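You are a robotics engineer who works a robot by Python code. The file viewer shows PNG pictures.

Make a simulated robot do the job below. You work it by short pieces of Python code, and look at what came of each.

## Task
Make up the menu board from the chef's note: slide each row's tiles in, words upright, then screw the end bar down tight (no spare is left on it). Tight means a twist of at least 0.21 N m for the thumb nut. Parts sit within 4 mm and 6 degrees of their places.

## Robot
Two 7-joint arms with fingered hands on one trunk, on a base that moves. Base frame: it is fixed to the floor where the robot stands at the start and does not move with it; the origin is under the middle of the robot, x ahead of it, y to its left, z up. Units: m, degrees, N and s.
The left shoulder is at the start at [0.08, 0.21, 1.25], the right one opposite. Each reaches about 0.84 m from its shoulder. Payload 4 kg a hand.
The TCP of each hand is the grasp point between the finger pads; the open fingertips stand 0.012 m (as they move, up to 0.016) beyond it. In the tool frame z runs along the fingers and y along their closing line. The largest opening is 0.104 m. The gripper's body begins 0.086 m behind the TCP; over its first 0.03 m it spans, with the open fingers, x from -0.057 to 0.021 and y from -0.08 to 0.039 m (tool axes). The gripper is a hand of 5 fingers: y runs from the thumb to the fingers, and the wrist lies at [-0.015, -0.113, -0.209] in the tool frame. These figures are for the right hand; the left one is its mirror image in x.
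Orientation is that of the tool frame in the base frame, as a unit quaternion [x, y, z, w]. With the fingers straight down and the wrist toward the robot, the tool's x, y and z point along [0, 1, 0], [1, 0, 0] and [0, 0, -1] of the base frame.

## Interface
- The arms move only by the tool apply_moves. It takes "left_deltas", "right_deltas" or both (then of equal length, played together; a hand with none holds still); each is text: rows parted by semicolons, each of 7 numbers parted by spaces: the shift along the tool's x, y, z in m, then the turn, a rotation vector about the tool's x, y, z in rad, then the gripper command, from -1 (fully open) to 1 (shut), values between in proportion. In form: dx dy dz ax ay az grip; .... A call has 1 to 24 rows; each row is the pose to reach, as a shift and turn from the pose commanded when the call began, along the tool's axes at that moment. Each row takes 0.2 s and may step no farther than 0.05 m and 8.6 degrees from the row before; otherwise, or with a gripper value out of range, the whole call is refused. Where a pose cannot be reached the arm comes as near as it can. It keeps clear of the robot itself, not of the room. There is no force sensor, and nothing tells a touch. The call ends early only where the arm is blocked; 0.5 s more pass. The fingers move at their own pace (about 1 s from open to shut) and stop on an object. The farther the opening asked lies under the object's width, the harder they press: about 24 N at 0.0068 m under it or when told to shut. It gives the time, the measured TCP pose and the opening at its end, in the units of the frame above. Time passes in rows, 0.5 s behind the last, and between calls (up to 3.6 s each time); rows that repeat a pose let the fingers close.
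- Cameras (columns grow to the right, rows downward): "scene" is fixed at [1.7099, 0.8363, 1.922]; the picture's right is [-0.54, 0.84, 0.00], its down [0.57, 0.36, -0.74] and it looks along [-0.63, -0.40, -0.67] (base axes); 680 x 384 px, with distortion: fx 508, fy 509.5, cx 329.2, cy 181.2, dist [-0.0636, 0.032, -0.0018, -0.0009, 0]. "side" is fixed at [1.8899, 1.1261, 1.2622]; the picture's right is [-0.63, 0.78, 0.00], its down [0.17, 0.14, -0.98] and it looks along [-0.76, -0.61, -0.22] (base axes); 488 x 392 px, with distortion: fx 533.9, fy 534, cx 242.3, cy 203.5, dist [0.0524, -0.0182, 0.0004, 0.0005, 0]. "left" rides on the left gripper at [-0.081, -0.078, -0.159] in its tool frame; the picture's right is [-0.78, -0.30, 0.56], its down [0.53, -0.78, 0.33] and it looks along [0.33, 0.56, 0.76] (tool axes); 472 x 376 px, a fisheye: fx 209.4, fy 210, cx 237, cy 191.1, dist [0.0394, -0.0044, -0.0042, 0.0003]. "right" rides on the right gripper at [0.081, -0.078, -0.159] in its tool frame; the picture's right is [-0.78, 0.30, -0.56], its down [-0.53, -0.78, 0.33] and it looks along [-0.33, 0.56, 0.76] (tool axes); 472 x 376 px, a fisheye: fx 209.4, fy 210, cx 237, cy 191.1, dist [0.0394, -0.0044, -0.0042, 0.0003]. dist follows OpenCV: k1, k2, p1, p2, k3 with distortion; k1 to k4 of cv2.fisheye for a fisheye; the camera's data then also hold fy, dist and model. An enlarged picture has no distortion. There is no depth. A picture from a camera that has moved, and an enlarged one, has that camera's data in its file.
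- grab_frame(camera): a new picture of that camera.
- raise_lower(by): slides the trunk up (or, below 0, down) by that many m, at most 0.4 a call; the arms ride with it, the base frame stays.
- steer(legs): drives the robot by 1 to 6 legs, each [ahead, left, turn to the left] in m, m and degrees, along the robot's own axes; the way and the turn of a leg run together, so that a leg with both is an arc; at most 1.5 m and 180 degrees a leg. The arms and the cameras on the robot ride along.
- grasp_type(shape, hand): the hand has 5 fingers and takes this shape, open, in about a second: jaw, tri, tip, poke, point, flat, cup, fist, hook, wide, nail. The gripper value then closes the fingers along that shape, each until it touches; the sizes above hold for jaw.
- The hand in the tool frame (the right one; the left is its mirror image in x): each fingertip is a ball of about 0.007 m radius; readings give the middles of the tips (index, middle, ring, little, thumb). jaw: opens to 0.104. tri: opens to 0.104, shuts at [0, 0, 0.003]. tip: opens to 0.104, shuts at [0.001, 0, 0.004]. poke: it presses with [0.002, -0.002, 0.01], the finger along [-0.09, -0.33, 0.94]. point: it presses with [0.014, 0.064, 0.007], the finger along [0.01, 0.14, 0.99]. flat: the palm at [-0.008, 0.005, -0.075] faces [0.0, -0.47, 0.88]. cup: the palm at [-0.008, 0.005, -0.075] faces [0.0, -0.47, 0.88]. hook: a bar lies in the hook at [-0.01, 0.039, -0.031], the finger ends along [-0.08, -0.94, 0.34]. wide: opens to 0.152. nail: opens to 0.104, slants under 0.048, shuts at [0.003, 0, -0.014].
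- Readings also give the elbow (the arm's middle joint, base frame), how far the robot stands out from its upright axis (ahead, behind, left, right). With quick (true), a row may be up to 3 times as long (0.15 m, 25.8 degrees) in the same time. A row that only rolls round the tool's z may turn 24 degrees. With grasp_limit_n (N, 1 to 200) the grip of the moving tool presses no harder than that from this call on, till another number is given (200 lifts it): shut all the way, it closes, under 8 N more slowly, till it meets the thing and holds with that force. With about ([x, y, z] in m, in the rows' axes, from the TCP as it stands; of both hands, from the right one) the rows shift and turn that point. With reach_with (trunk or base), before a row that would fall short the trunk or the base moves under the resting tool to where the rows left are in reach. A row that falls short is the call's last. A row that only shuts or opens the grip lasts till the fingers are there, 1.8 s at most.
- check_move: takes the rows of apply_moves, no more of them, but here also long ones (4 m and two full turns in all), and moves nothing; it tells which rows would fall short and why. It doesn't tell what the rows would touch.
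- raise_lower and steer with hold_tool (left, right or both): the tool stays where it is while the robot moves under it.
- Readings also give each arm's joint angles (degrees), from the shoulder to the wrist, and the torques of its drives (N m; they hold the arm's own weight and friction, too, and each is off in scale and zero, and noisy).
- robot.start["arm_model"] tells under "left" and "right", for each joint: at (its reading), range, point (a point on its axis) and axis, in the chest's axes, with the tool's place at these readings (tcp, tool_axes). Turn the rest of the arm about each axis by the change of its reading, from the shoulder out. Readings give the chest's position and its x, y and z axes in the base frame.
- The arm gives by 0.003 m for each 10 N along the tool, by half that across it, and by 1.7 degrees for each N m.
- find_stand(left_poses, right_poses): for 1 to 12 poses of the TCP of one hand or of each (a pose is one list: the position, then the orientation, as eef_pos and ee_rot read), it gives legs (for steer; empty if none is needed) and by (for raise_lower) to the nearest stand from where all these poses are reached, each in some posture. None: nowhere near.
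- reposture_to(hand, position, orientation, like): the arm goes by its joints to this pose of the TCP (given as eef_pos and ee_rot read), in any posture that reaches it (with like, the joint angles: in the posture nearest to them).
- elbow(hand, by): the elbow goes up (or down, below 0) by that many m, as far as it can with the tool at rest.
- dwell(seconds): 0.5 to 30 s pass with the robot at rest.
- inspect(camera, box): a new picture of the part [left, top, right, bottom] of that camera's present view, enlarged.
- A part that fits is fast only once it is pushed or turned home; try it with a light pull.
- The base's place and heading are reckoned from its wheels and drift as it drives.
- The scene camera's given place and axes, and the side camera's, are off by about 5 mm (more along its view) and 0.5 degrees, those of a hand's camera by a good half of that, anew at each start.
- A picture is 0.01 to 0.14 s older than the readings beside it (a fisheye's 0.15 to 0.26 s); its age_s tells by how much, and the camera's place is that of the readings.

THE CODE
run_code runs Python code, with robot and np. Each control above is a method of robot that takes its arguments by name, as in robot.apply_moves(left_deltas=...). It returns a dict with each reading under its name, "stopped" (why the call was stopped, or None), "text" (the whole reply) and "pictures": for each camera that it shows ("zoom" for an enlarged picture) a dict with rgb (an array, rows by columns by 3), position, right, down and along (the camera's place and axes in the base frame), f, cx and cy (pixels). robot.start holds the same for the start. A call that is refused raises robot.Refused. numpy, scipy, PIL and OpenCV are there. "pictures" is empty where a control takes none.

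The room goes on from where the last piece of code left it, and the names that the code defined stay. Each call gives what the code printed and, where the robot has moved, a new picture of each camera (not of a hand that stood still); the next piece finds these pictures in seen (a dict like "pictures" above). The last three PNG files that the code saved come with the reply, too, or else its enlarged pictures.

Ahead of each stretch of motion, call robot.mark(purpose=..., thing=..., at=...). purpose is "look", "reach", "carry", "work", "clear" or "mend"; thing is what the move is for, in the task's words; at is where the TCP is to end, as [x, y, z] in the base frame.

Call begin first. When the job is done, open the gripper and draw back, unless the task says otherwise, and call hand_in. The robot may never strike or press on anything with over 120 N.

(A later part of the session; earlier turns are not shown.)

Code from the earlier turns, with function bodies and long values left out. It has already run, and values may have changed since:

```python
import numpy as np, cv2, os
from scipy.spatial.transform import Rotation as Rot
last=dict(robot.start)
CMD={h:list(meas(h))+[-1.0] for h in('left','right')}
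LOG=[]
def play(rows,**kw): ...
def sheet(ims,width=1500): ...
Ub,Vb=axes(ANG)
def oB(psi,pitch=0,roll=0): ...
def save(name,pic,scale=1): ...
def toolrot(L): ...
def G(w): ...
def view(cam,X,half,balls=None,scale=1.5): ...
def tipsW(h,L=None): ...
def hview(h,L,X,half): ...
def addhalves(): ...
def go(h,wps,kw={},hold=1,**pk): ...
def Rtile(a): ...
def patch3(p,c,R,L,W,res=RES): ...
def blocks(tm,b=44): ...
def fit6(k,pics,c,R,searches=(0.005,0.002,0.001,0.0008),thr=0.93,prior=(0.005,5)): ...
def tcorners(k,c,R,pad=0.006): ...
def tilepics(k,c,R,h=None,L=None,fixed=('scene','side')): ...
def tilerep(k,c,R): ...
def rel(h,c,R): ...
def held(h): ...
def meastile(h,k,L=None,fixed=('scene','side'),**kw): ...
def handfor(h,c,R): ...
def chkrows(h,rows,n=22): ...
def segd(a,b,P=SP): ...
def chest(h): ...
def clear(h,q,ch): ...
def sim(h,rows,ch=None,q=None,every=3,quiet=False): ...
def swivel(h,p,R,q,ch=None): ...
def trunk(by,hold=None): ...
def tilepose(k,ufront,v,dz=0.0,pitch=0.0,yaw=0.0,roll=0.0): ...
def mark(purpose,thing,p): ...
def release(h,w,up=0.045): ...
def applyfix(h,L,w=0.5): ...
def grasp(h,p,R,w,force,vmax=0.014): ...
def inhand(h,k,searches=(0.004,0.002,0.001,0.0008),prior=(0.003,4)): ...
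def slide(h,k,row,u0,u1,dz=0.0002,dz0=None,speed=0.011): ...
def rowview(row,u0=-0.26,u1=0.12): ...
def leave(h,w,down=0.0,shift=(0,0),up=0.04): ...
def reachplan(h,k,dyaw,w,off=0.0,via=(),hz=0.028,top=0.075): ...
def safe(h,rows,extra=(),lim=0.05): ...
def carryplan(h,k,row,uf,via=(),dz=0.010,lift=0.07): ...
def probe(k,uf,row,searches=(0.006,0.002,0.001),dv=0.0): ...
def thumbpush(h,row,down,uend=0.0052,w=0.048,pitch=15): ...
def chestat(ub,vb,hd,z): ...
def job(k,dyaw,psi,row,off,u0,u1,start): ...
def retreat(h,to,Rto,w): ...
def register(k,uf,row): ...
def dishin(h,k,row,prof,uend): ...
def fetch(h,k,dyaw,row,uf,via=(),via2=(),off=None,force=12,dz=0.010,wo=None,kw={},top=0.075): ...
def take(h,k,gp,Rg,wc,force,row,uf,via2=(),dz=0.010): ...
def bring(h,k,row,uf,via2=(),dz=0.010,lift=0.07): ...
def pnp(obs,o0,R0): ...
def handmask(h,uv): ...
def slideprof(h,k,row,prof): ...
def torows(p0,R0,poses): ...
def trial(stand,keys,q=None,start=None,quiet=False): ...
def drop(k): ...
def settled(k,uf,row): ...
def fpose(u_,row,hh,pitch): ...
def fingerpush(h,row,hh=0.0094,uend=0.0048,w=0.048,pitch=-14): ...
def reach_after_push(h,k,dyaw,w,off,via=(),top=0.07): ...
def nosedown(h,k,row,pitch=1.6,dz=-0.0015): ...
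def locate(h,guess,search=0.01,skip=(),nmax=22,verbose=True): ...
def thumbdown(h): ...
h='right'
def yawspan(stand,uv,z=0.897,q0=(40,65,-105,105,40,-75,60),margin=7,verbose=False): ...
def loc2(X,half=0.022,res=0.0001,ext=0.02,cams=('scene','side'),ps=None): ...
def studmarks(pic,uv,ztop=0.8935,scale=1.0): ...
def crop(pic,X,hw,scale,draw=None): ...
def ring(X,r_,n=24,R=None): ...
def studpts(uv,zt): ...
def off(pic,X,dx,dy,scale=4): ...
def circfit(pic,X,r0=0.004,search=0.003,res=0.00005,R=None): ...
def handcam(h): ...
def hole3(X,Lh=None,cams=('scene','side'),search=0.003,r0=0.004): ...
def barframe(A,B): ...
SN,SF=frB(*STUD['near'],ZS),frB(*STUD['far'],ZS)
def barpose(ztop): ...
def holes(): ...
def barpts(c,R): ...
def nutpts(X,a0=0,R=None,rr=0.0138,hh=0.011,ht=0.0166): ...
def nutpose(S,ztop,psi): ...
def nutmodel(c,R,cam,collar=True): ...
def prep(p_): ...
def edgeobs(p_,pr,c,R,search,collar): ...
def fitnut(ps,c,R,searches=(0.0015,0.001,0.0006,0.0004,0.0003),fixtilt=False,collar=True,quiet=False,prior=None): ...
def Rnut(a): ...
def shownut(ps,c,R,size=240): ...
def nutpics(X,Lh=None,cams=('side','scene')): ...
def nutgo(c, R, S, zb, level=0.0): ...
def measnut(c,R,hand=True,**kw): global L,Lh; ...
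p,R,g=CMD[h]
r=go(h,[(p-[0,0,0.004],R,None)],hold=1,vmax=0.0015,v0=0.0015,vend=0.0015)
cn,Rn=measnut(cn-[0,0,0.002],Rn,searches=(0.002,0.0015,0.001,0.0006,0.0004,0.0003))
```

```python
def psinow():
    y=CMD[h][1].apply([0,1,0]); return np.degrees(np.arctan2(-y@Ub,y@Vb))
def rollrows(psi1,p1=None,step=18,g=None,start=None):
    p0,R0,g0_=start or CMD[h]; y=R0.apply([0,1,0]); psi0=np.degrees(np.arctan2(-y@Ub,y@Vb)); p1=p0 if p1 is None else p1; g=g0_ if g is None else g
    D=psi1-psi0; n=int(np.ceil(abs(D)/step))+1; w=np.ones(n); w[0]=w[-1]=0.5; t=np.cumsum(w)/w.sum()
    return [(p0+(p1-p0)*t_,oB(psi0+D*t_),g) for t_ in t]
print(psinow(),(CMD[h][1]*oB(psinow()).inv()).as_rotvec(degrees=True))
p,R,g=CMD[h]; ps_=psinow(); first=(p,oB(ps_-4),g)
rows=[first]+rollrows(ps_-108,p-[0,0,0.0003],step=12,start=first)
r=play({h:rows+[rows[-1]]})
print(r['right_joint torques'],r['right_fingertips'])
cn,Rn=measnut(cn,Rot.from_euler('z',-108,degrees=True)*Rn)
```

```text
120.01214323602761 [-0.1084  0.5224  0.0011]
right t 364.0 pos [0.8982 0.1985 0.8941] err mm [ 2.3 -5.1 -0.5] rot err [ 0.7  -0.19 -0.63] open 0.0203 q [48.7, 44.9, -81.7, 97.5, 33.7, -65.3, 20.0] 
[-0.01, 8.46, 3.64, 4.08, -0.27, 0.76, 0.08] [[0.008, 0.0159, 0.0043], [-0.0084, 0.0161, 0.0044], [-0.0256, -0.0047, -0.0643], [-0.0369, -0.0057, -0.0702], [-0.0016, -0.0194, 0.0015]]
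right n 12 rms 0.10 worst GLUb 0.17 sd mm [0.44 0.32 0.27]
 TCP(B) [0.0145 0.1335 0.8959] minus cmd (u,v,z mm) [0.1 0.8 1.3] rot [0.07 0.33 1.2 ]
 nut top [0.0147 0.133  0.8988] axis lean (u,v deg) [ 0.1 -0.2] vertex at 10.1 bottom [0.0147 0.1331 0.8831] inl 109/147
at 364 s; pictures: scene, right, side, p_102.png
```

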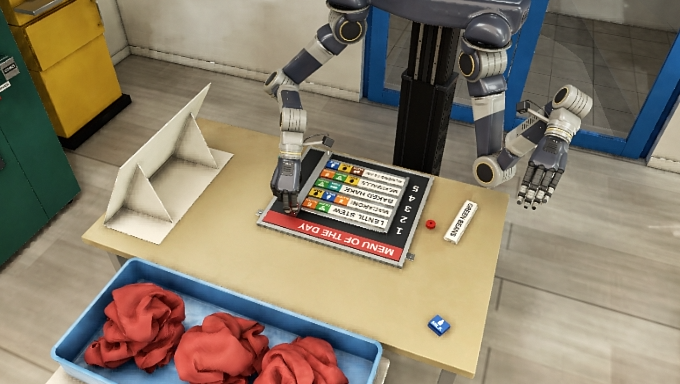

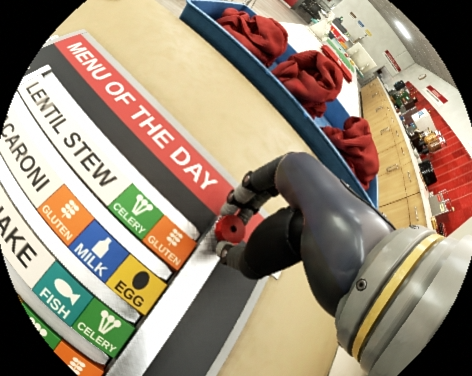

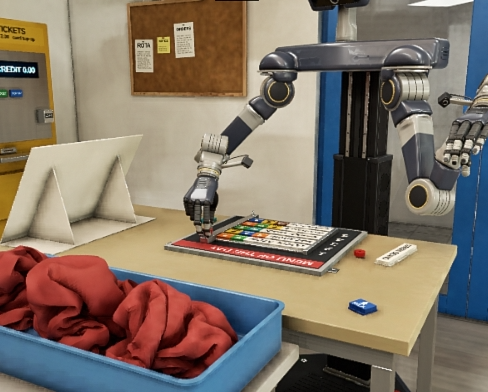

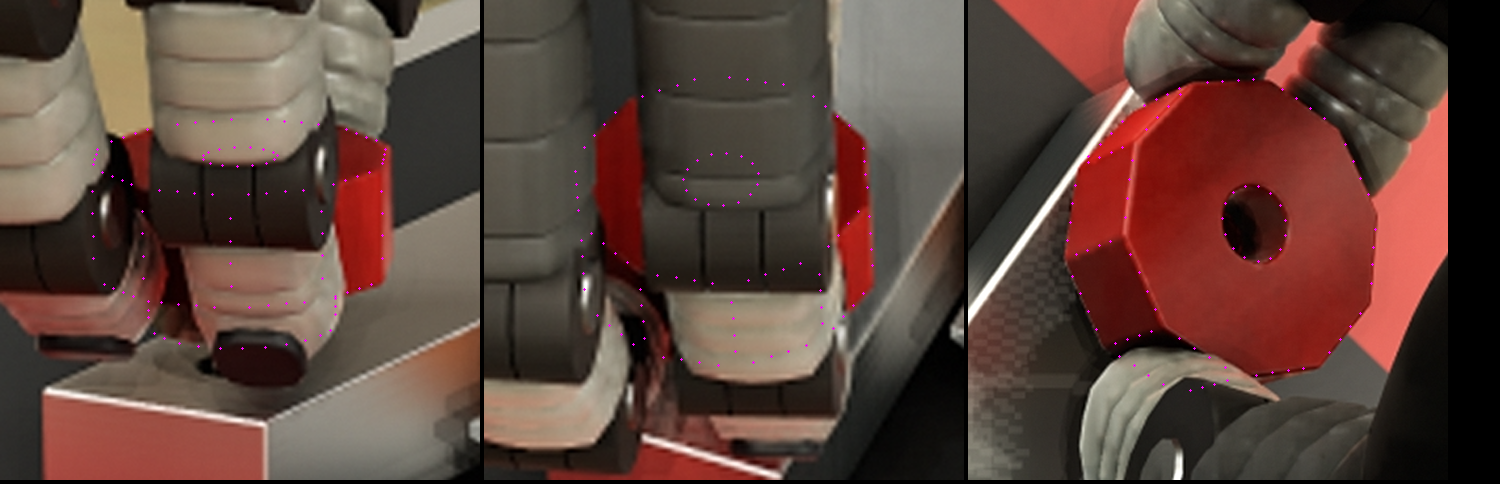

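```python
p,R,g=CMD[h]
rows=rollrows(-96,p-[0,0,0.0002],step=14)
r=play({h:rows+[rows[-1]]})
print(r['right_joint torques'],r['right_fingertips'])
cn,Rn=measnut(cn,Rot.from_euler('z',-108,degrees=True)*Rn)
```

```text
right t 366.5 pos [0.8975 0.1989 0.8938] err mm [ 1.6 -4.7 -0.6] rot err [ 0.02 -0.46 -0.32] open 0.0196 q [8.8, 63.6, -81.5, 67.4, 38.1, -115.7, 137.8] 
[0.06, 13.21, 3.95, 2.62, -0.37, -0.06, 0.16] [[0.008, 0.0159, 0.0043], [-0.0084, 0.0161, 0.0044], [-0.0256, -0.0047, -0.0643], [-0.0369, -0.0057, -0.0702], [0.0001, -0.0193, 0.0025]]
right n 8 rms 0.10 worst FISHa 0.14 sd mm [0.4  0.76 0.74]
 TCP(B) [0.0153 0.1322 0.8951] minus cmd (u,v,z mm) [ 0.8 -0.6  0.7] rot [0.21 0.21 3.34]
 nut top [0.0146 0.1327 0.8981] axis lean (u,v deg) [-0.4  0.6] vertex at 7.8 bottom [0.0147 0.1325 0.8824] inl 162/247
at 367 s; pictures: scene, right, side, p_103.png
```

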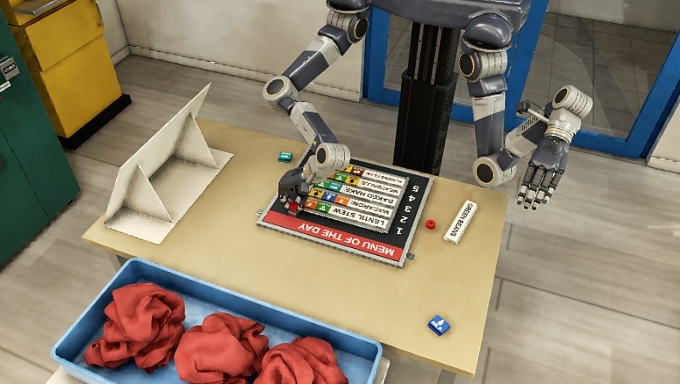

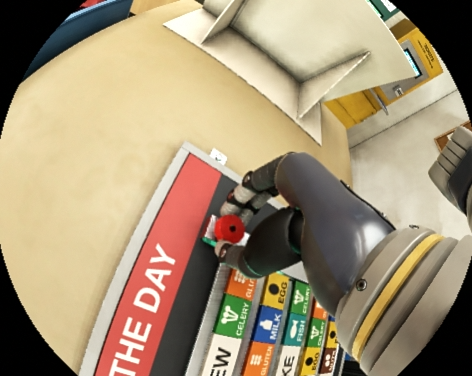

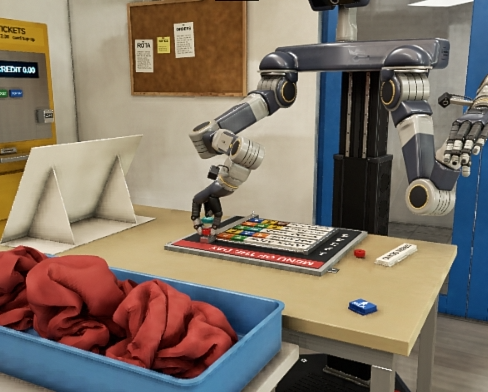

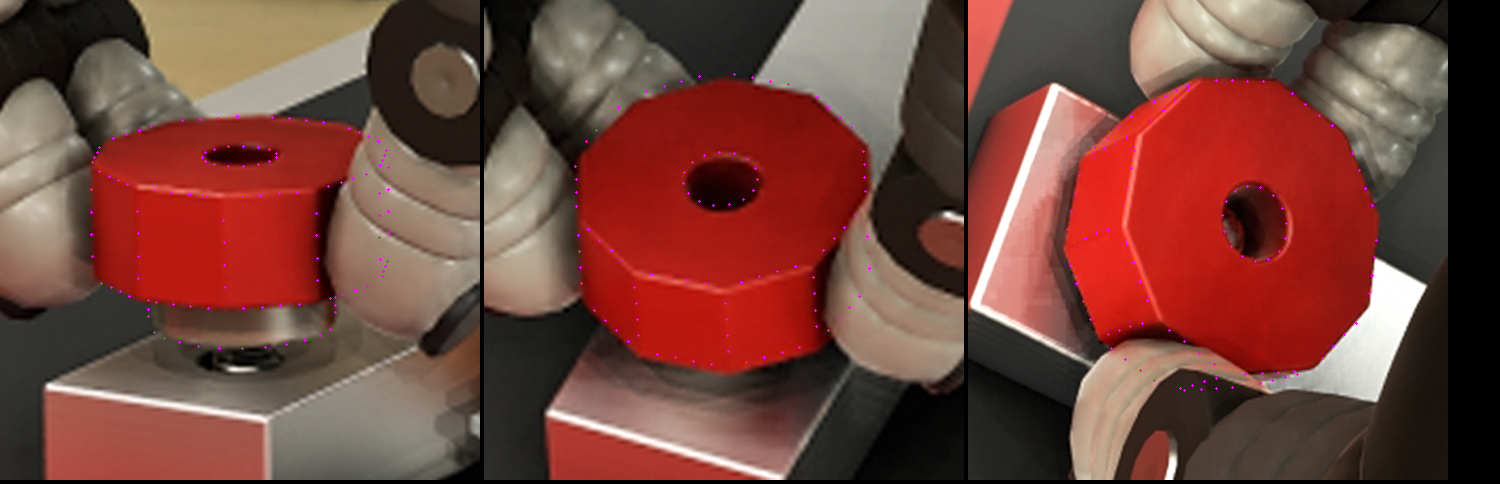

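```python
def fixednut(c,R): 
    ps=nutpics(c); c2,R2,n=fitnut(ps,c,R,fixtilt=True); return c2,R2,ps
def upright(R):
    x_=R.apply([1,0,0]); return Rnut(np.degrees(np.arctan2(x_@Vb,x_@Ub)))
def vang(R): x_=R.apply([1,0,0]); return np.degrees(np.arctan2(x_@Vb,x_@Ub))
def cycle(psiA,psiB,ztop,force=12,step=20,dz=-0.0003,hold=0):
    p,R,g=CMD[h]; pa=np.r_[p[:2],ztop+dz]; go_=G(0.042); gc=G(0.012)
    rows=[(p,R,go_)]; rows+=rollrows(psiA,pa,step=22,start=rows[0]); rows+=[rows[-1]]
    r=play({h:rows+[(pa,oB(psiA),gc)]},grasp_limit_n=force)
    if r['stopped']: return r
    print('  closed',r['right_fingertips'][:2],r['right_fingertips'][4],r['right_joint torques'])
    rows=rollrows(psiB,pa-[0,0,0.0015*(psiA-psiB)/360],step=step)
    r=play({h:rows+[rows[-1]]*hold}); print('  end',r['right_fingertips'][:2],r['right_fingertips'][4],r['right_joint torques']); return r
cn,Rn,ps=fixednut(cn,upright(Rn))
r=cycle(132,-84,cn[2])
cn,Rn,ps=fixednut(cn-[0,0,0.0009],Rn); save('p',sheet(shownut(ps,cn,Rn)))
```

```text
nut top [0.0138 0.1338 0.8985] axis lean (u,v deg) [-0.   0.1] vertex at 7.2 bottom [0.0138 0.1338 0.8828] inl 136/177
right t 372.1 pos [0.898  0.1984 0.8955] err mm [ 2.1 -5.2 -2.7] rot err [ 0.15  0.2  -0.59] open 0.022 q [16.6, 75.5, -92.5, 38.8, 114.8, -96.2, -121.0] 
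  closed [[0.0095, 0.0155, 0.0038], [-0.0091, 0.017, 0.0034]] [0.0004, -0.0185, 0.0019] [-0.03, 16.04, 3.82, 1.48, 0.79, -0.37, 0.11]
right t 375.2 pos [0.8977 0.1987 0.8953] err mm [ 1.8 -4.9 -2. ] rot err [ 0.26 -0.19 -0.47] open 0.0211 q [11.8, 59.5, -79.2, 74.0, 28.6, -114.5, 126.0] 
  end [[0.0095, 0.0155, 0.0038], [-0.0089, 0.0161, 0.0028]] [-0.0002, -0.0191, 0.0025] [-0.2, 12.7, 3.45, 2.82, -0.28, -0.68, 0.02]
 nut top [0.0138 0.1338 0.8979] axis lean (u,v deg) [-0.   0.2] vertex at 8.7 bottom [0.0138 0.1337 0.8822] inl 136/175
at 375 s; pictures: scene, right, side, p_104.png
```

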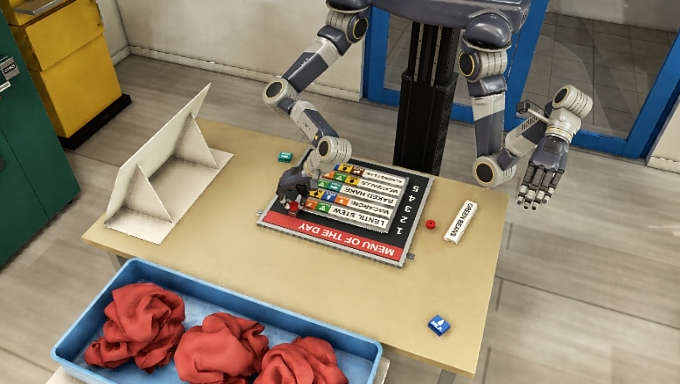

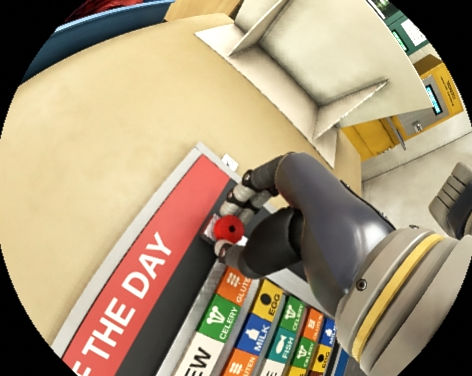

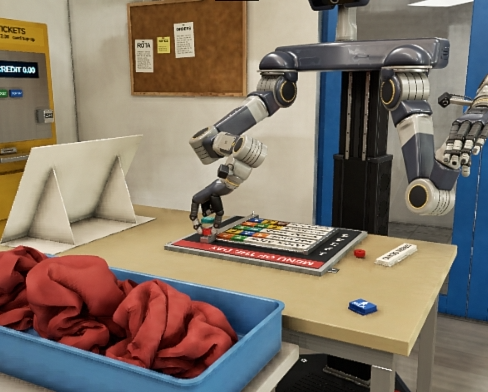

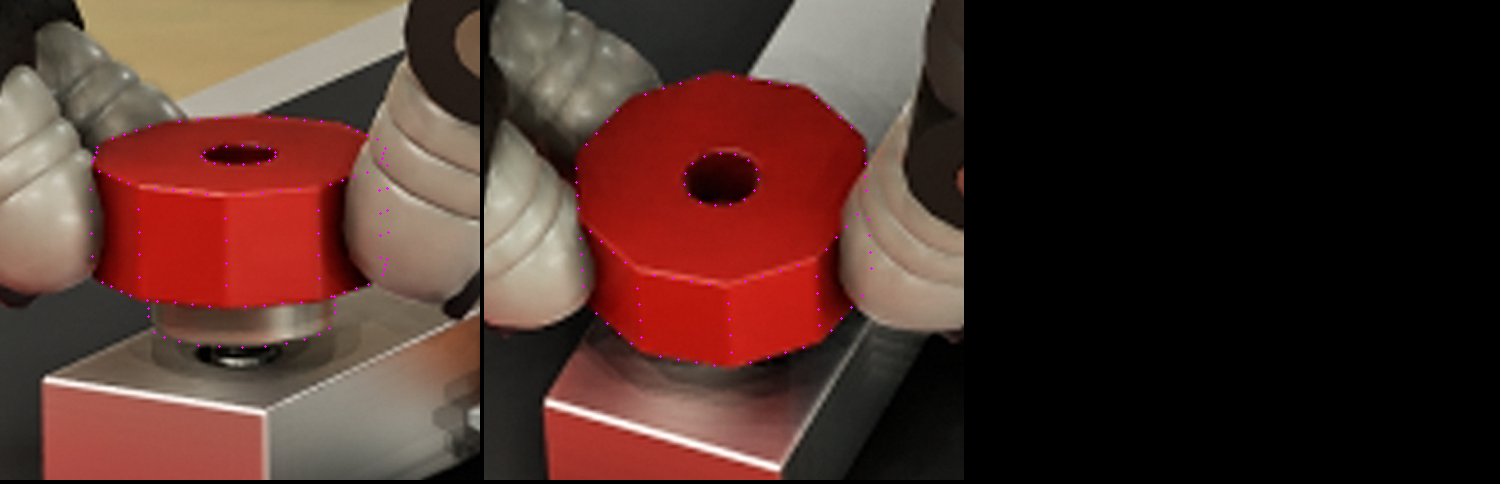

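```python
import re
def cycle(psiA,psiB,ztop,force=12,step=20,dz=-0.0006,hold=0,pitch=0.001):
    p,R,g=CMD[h]; pa=np.r_[p[:2],ztop+dz]; go_=G(0.042); gc=G(0.012)
    rows=[(p,R,go_)]; rows+=rollrows(psiA,pa,step=22,start=rows[0]); rows+=[rows[-1]]
    rows+=[(pa,oB(psiA),gc)]
    if psiB is not None:
        r2=rollrows(psiB,pa-[0,0,pitch*(psiA-psiB)/360],step=step,start=rows[-1])
    r=play({h:rows},grasp_limit_n=force)
    if r['stopped'] or psiB is None: return r
    r=play({h:r2+[r2[-1]]*hold}); print('  end',r['right_fingertips'][:2],r['right_fingertips'][4],r['right_joint torques']); return r
for i in range(3):
    z0=cn[2]; r=cycle(132,-84,cn[2])
    cn,Rn,ps=fixednut(cn-[0,0,0.0006],Rn)
    if r['stopped'] or z0-cn[2]<0.0003: break
save('p',sheet(shownut(ps,cn,Rn)))
```

```text
right t 380.4 pos [0.8981 0.1989 0.8951] err mm [ 2.2 -4.7 -2.2] rot err [ 0.41  0.2  -0.43] open 0.0219 q [16.4, 74.9, -91.3, 38.5, 113.6, -96.4, -121.2] 
right t 383.5 pos [0.8981 0.1985 0.895 ] err mm [ 2.2 -5.1 -1.7] rot err [ 0.21  0.15 -0.47] open 0.0189 q [11.4, 58.3, -77.1, 73.8, 26.4, -115.1, 124.3] 
  end [[0.0095, 0.0155, 0.0038], [-0.0099, 0.0149, 0.0034]] [-0.0002, -0.0191, 0.0025] [-0.7, 12.85, 3.5, 2.86, -0.38, -0.4, 0.05]
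 nut top [0.0137 0.1338 0.8974] axis lean (u,v deg) [-0.   0.3] vertex at 8.3 bottom [0.0137 0.1338 0.8817] inl 133/170
right t 388.9 pos [0.8977 0.1992 0.895 ] err mm [ 1.8 -4.4 -1.8] rot err [ 0.1   0.05 -0.43] open 0.0196 q [16.7, 75.0, -91.4, 39.0, 113.5, -96.4, -121.1] 
right t 392.1 pos [0.8981 0.1997 0.8946] err mm [ 2.2 -3.9 -1.6] rot err [ 0.03 -0.23 -0.7 ] open 0.0197 q [11.2, 57.7, -76.7, 73.7, 25.4, -115.1, 124.3] 
  end [[0.009, 0.0151, 0.0039], [-0.0087, 0.0161, 0.003]] [-0.0002, -0.0191, 0.0025] [0.19, 11.87, 3.5, 3.36, -0.34, -0.54, 0.07]
 nut top [0.0137 0.1338 0.8967] axis lean (u,v deg) [-0.   0.3] vertex at 9.1 bottom [0.0138 0.1337 0.881 ] inl 138/171
right t 397.3 pos [0.8981 0.1991 0.8949] err mm [ 2.2 -4.5 -1.2] rot err [ 0.15  0.2  -0.48] open 0.0202 q [16.4, 75.3, -92.7, 38.5, 114.8, -96.0, -121.3] 
right t 400.4 pos [0.8983 0.1995 0.8939] err mm [ 2.4 -4.1 -1.6] rot err [ 0.24 -0.08 -0.47] open 0.0201 q [11.6, 59.1, -78.6, 73.9, 27.8, -114.5, 125.5] 
  end [[0.0093, 0.0159, 0.0038], [-0.0108, 0.0163, 0.0033]] [-0.0015, -0.0181, 0.002] [0.02, 11.5, 3.21, 2.8, -0.34, -0.87, 0.07]
 nut top [0.0137 0.1338 0.8962] axis lean (u,v deg) [-0.   0.4] vertex at 11.5 bottom [0.0137 0.1337 0.8805] inl 129/174
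at 400 s; pictures: scene, side, p_105.png
```

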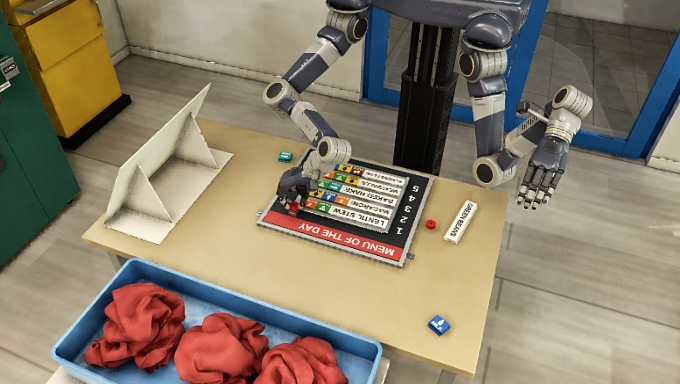

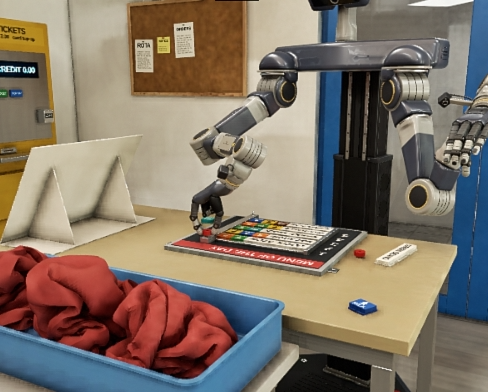

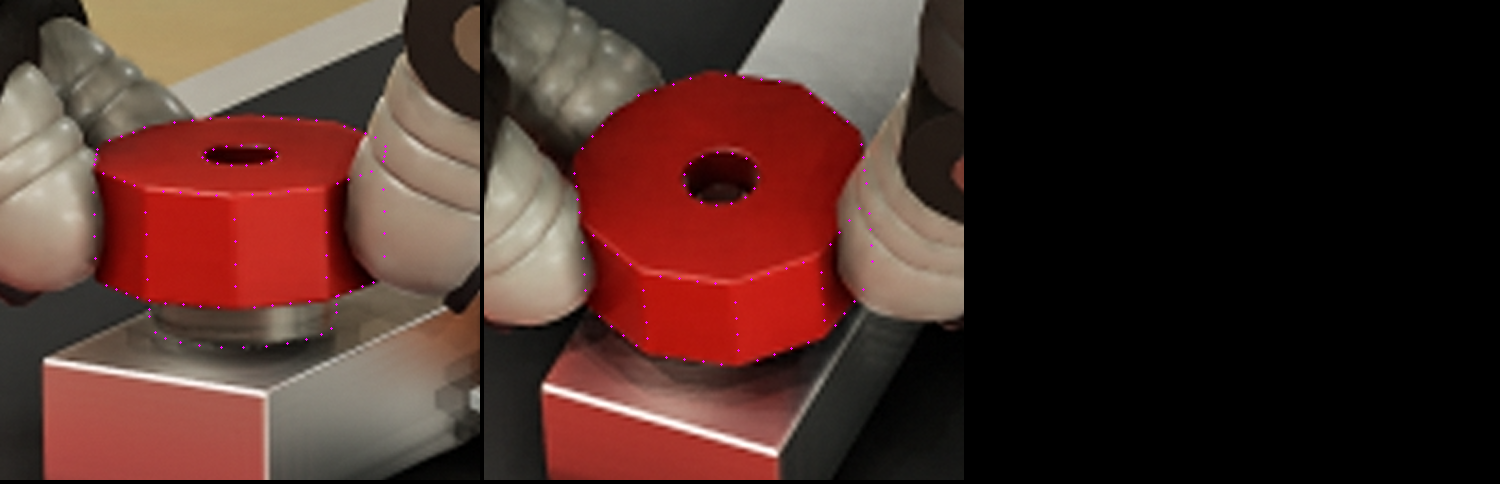

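```python
z0=cn[2]; r=cycle(132,-84,cn[2])
cn,Rn,ps=fixednut(cn-[0,0,0.0006],Rn)
pg=view('side',np.r_[SF[:2],0.882],0.016)
save('p',sheet(shownut(ps,cn,Rn)+[crop(pg,np.r_[SF[:2],0.882],(130,80),3.5,ring(np.r_[SF[:2],0.879],0.0085,40))]))
```

```text
right t 406.6 pos [0.8997 0.1977 0.8936] err mm [ 3.8 -5.9 -2. ] rot err [ 0.36  0.31 -0.43] open 0.0218 q [16.2, 74.7, -91.9, 37.9, 114.0, -96.3, -121.9] 
right t 409.7 pos [0.8992 0.1975 0.8933] err mm [ 3.3 -6.1 -1.7] rot err [ 0.1   0.13 -0.58] open 0.0201 q [11.3, 57.8, -77.0, 73.6, 25.8, -115.0, 124.3] 
  end [[0.0093, 0.0163, 0.0036], [-0.0092, 0.0156, 0.0033]] [0.0005, -0.0183, 0.0027] [-0.05, 12.06, 2.86, 3.26, -0.42, -0.54, 0.03]
 nut top [0.0138 0.1338 0.8956] axis lean (u,v deg) [-0.1  0.4] vertex at 11.8 bottom [0.0138 0.1337 0.8799] inl 136/174
at 410 s; pictures: scene, side, p_106.png
```

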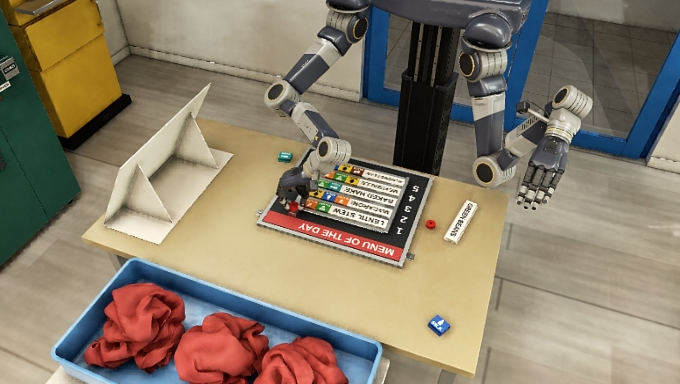

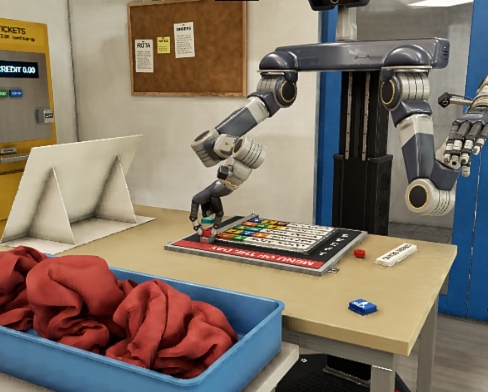

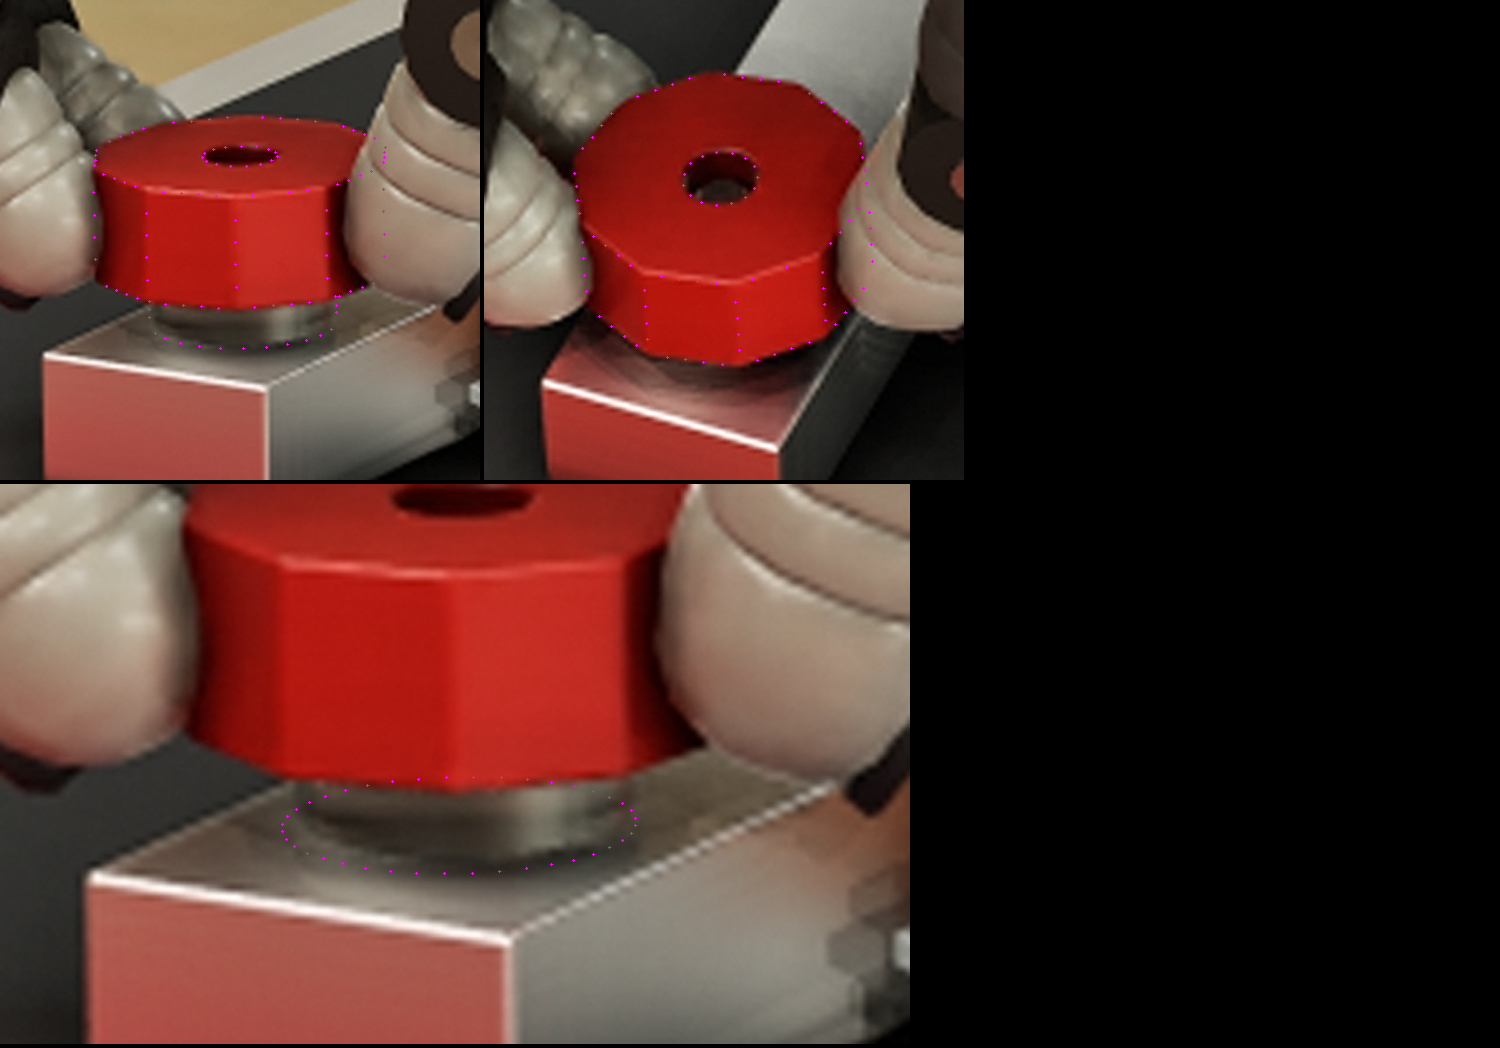

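```python
def nutrel(guess=None):
    Lh=handcam(h); c=np.r_[CMD[h][0][:2],CMD[h][0][2]+0.0005]; p_=hview(h,Lh,c-[0,0,0.004],30); ps_=psinow(); best=None
    for a in ([guess] if guess is not None else [0,9,18,27]):
        c2,R2,n=fitnut([p_],c,Rnut(ps_+a),searches=(0.002,0.0015,0.001,0.0006,0.0004,0.0003),fixtilt=True,quiet=True)
        if best is None or n>best[2]: best=(c2,R2,n)
    c2,R2,n=best; a=(vang(R2)-ps_)%36
    print('  psi %.1f nut-in-hand angle %.1f (inl %d)'%(ps_,a,n),'pos in tool',(CMD[h][1].inv().apply(c2-CMD[h][0])*1000).round(1),'tq',last['right_joint torques'],'tips',last['right_fingertips'][:2],last['right_fingertips'][4])
    return a,shownut([p_],c2,R2,180)[0]
a0,im0=nutrel()
r=cycle(132,None,cn[2],force=24)
a1,im1=nutrel()
r=play({h:rollrows(24,CMD[h][0]-[0,0,0.0003],step=18)})
a2,im2=nutrel()
save('p',sheet([im0,im1,im2]))
```

```text
psi -84.0 nut-in-hand angle 23.2 (inl 65) pos in tool [ 0.5 -0.9 -1.9] tq [-0.05, 12.06, 2.86, 3.26, -0.42, -0.54, 0.03] tips [[0.0093, 0.0163, 0.0036], [-0.0092, 0.0156, 0.0033]] [0.0005, -0.0183, 0.0027]
right t 415.3 pos [0.8971 0.1969 0.893 ] err mm [ 1.2 -6.7 -2. ] rot err [ 0.31  0.15 -0.59] open 0.0189 q [16.7, 74.2, -90.4, 38.7, 112.4, -96.5, -121.1] 
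  psi 132.0 nut-in-hand angle 19.7 (inl 47) pos in tool [-1.5  0.5 -1.3] tq [0.2, 16.13, 3.85, 1.76, 0.82, -0.34, 0.18] tips [[0.0094, 0.0149, 0.0039], [-0.0088, 0.0179, 0.0037]] [-0.0001, -0.0179, 0.0015]
right t 417.2 pos [0.8983 0.1991 0.8923] err mm [ 2.4 -4.5 -2.4] rot err [ 0.46 -0.11 -0.23] open 0.0168 q [49.3, 68.1, -100.8, 94.5, 55.2, -45.6, 20.0] 
  psi 24.0 nut-in-hand angle 22.9 (inl 49) pos in tool [ 0.4 -0.4 -2.1] tq [1.1, 11.53, 5.57, 2.06, -0.61, 0.47, 0.09] tips [[0.0094, 0.0149, 0.0039], [-0.0092, 0.0163, 0.0036]] [0.0005, -0.0186, 0.0033]
at 417 s; pictures: scene, right, side, p_107.png
```

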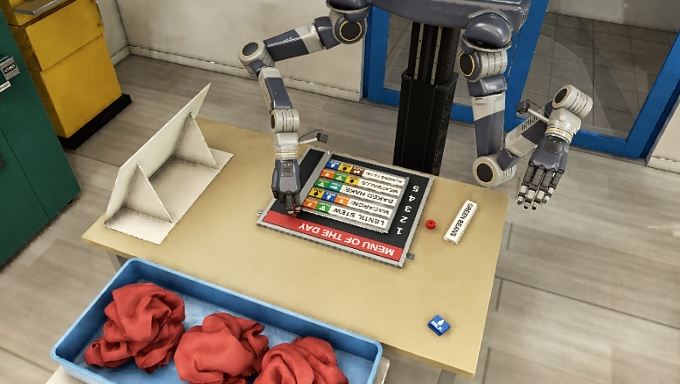

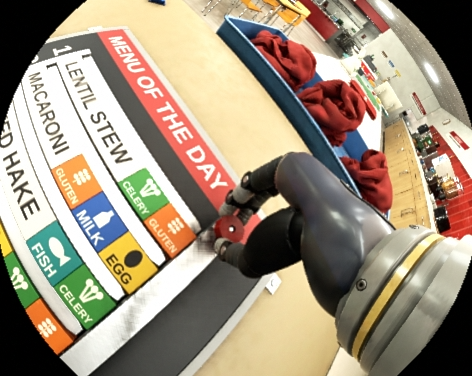

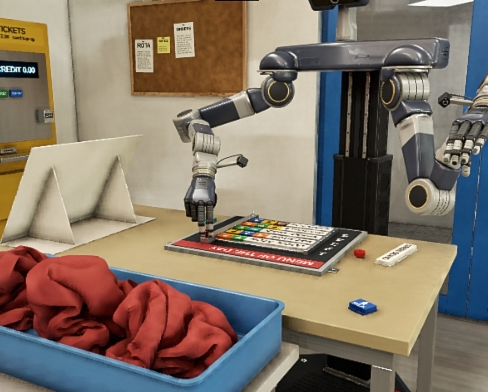

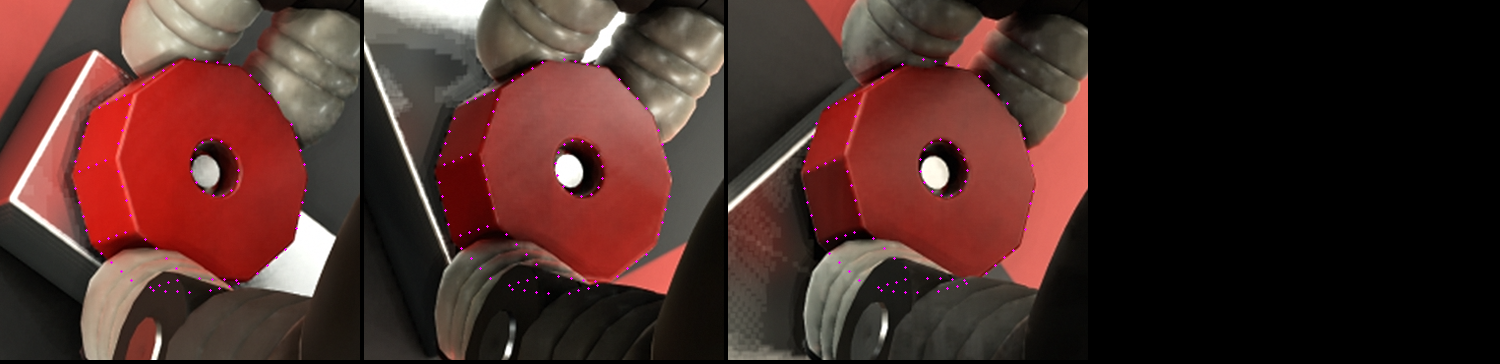

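```python
ims=[]; a=a2
for psi in (-3,-30,-57,-84):
    r=play({h:rollrows(psi,CMD[h][0]-[0,0,0.00007],step=14)})
    a,im=nutrel(); ims.append(im)
    if r['stopped'] or r['right_joint torques'][6]>0.25 or (a-a2+10)%36-10>6: break
save('p',sheet(ims))
```

```text
right t 418.3 pos [0.8987 0.1989 0.8923] err mm [ 2.8 -4.7 -2.3] rot err [ 0.57 -0.04 -0.5 ] open 0.0173 q [45.2, 60.2, -96.5, 99.1, 29.8, -65.1, 55.7] 
  psi -3.0 nut-in-hand angle 20.4 (inl 56) pos in tool [ 0.1 -0.6 -1.2] tq [1.03, 11.11, 5.49, 2.53, -1.16, -0.02, 0.0] tips [[0.0116, 0.0149, 0.0035], [-0.0092, 0.0163, 0.0036]] [0.0005, -0.0186, 0.0033]
right t 419.4 pos [0.8978 0.1988 0.8925] err mm [ 1.9 -4.8 -2. ] rot err [ 0.29 -0.21 -0.59] open 0.0176 q [34.7, 54.9, -90.4, 96.5, 18.3, -86.7, 80.6] 
  psi -30.0 nut-in-hand angle 22.7 (inl 57) pos in tool [-0.  -0.6 -1.2] tq [1.49, 11.32, 4.96, 2.89, -1.4, -0.66, 0.05] tips [[0.0083, 0.0149, 0.0038], [-0.0092, 0.0163, 0.0036]] [0.0, -0.018, 0.0033]
right t 420.5 pos [0.8984 0.1983 0.8931] err mm [ 2.5 -5.3 -1.4] rot err [ 0.13 -0.32 -0.72] open 0.0172 q [21.7, 53.5, -81.8, 87.1, 16.4, -104.2, 101.6] 
  psi -57.0 nut-in-hand angle 24.8 (inl 63) pos in tool [-0.5 -0.6 -1.2] tq [1.41, 11.04, 3.94, 2.22, -1.0, -1.26, 0.03] tips [[0.0087, 0.0144, 0.0043], [-0.0092, 0.0163, 0.0036]] [-0.0009, -0.0181, 0.0019]
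right t 421.6 pos [0.9011 0.1977 0.8926] err mm [ 5.2 -5.9 -1.8] rot err [ 0.16 -0.32 -0.47] open 0.0171 q [11.1, 56.3, -74.8, 73.9, 22.7, -115.4, 122.9] 
  psi -84.0 nut-in-hand angle 31.3 (inl 60) pos in tool [-1.4 -0.8 -1.6] tq [0.88, 10.97, 2.66, 3.09, -0.22, -1.69, 0.09] tips [[0.0087, 0.0144, 0.0043], [-0.0092, 0.0163, 0.0036]] [-0.0032, -0.018, 0.0016]
at 422 s; pictures: scene, right, side, p_108.png
```

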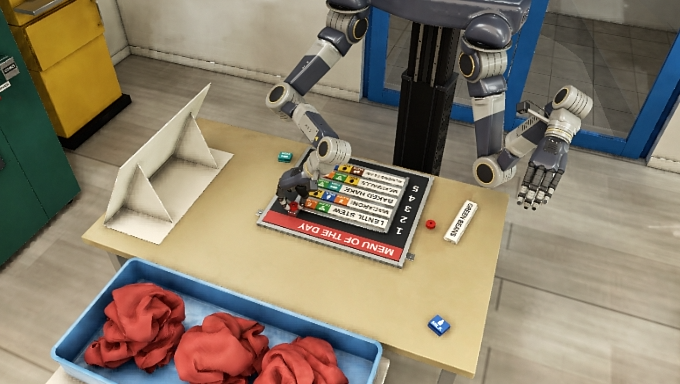

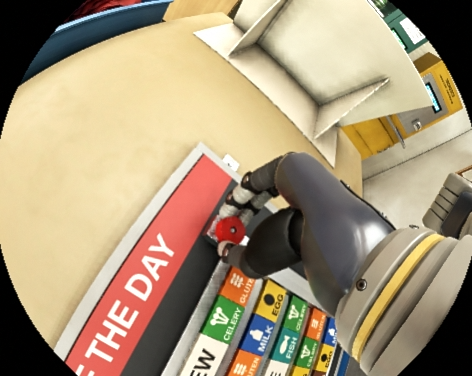

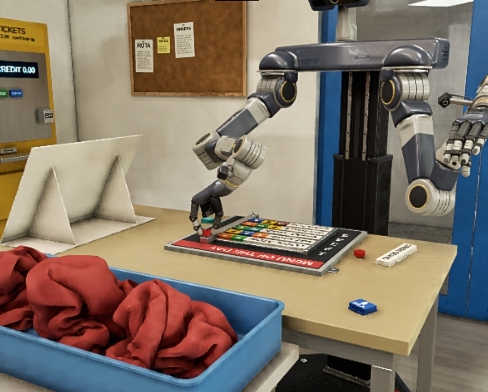

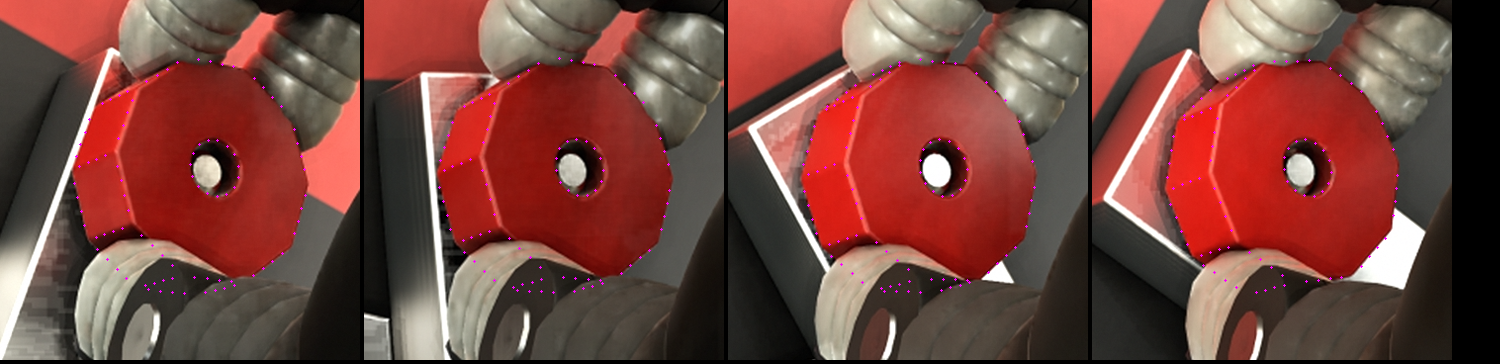

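```python
cn,Rn,ps=fixednut(cn-[0,0,0.0005],Rnut(-84+31.3))
pg=view('side',np.r_[SF[:2],0.882],0.016)
save('p',sheet(shownut(ps,cn,Rn)+[crop(pg,np.r_[SF[:2],0.882],(130,80),3.5,ring(np.r_[SF[:2],0.879],0.0085,40))]))
for r_ in LOG[-22:]: print(r_['time'],np.round(r_['right_joint angles']),r_['right_joint torques'])
```

```text
nut top [0.0145 0.1334 0.8952] axis lean (u,v deg) [-0.   0.1] vertex at 19.8 bottom [0.0145 0.1334 0.8795] inl 108/162
358.5 [  21.   67.  -72.   45.   97.  -98. -107.] [-0.06, 14.58, 3.69, 3.14, 0.86, -0.07, 0.07]
359.4 [  20.   67.  -72.   45.   97.  -98. -108.] [-0.32, 14.4, 3.8, 3.18, 0.84, -0.08, 0.12]
360.5 [  21.   68.  -74.   45.   99.  -97. -108.] [0.09, 15.08, 4.02, 3.26, 0.88, -0.21, 0.11]
361.4 [  20.   68.  -74.   44.   99.  -97. -108.] [-0.44, 14.38, 3.12, 2.37, 0.48, 0.21, 0.04]
364.0 [ 49.  45. -82.  98.  34. -65.  20.] [-0.01, 8.46, 3.64, 4.08, -0.27, 0.76, 0.08]
366.5 [   9.   64.  -82.   67.   38. -116.  138.] [0.06, 13.21, 3.95, 2.62, -0.37, -0.06, 0.16]
372.1 [  17.   76.  -92.   39.  115.  -96. -121.] [-0.03, 16.04, 3.82, 1.48, 0.79, -0.37, 0.11]
375.2 [  12.   60.  -79.   74.   29. -114.  126.] [-0.2, 12.7, 3.45, 2.82, -0.28, -0.68, 0.02]
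380.4 [  16.   75.  -91.   38.  114.  -96. -121.] [-0.16, 15.26, 3.6, 1.48, 0.75, -0.27, 0.1]
383.5 [  11.   58.  -77.   74.   26. -115.  124.] [-0.7, 12.85, 3.5, 2.86, -0.38, -0.4, 0.05]
388.9 [  17.   75.  -91.   39.  114.  -96. -121.] [0.04, 15.86, 3.9, 1.39, 0.66, -0.29, 0.07]
392.1 [  11.   58.  -77.   74.   25. -115.  124.] [0.19, 11.87, 3.5, 3.36, -0.34, -0.54, 0.07]
397.3 [  16.   75.  -93.   38.  115.  -96. -121.] [0.02, 15.69, 3.96, 1.52, 0.78, -0.15, 0.05]
400.4 [  12.   59.  -79.   74.   28. -114.  126.] [0.02, 11.5, 3.21, 2.8, -0.34, -0.87, 0.07]
406.6 [  16.   75.  -92.   38.  114.  -96. -122.] [0.96, 16.21, 3.62, 0.76, 0.41, -0.46, 0.1]
409.7 [  11.   58.  -77.   74.   26. -115.  124.] [-0.05, 12.06, 2.86, 3.26, -0.42, -0.54, 0.03]
415.3 [  17.   74.  -90.   39.  112.  -96. -121.] [0.2, 16.13, 3.85, 1.76, 0.82, -0.34, 0.18]
417.2 [  49.   68. -101.   94.   55.  -46.   20.] [1.1, 11.53, 5.57, 2.06, -0.61, 0.47, 0.09]
418.3 [ 45.  60. -96.  99.  30. -65.  56.] [1.03, 11.11, 5.49, 2.53, -1.16, -0.02, 0.0]
419.4 [ 35.  55. -90.  96.  18. -87.  81.] [1.49, 11.32, 4.96, 2.89, -1.4, -0.66, 0.05]
420.5 [  22.   54.  -82.   87.   16. -104.  102.] [1.41, 11.04, 3.94, 2.22, -1.0, -1.26, 0.03]
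421.6 [  11.   56.  -75.   74.   23. -115.  123.] [0.88, 10.97, 2.66, 3.09, -0.22, -1.69, 0.09]
at 422 s; pictures: p_109.png
```

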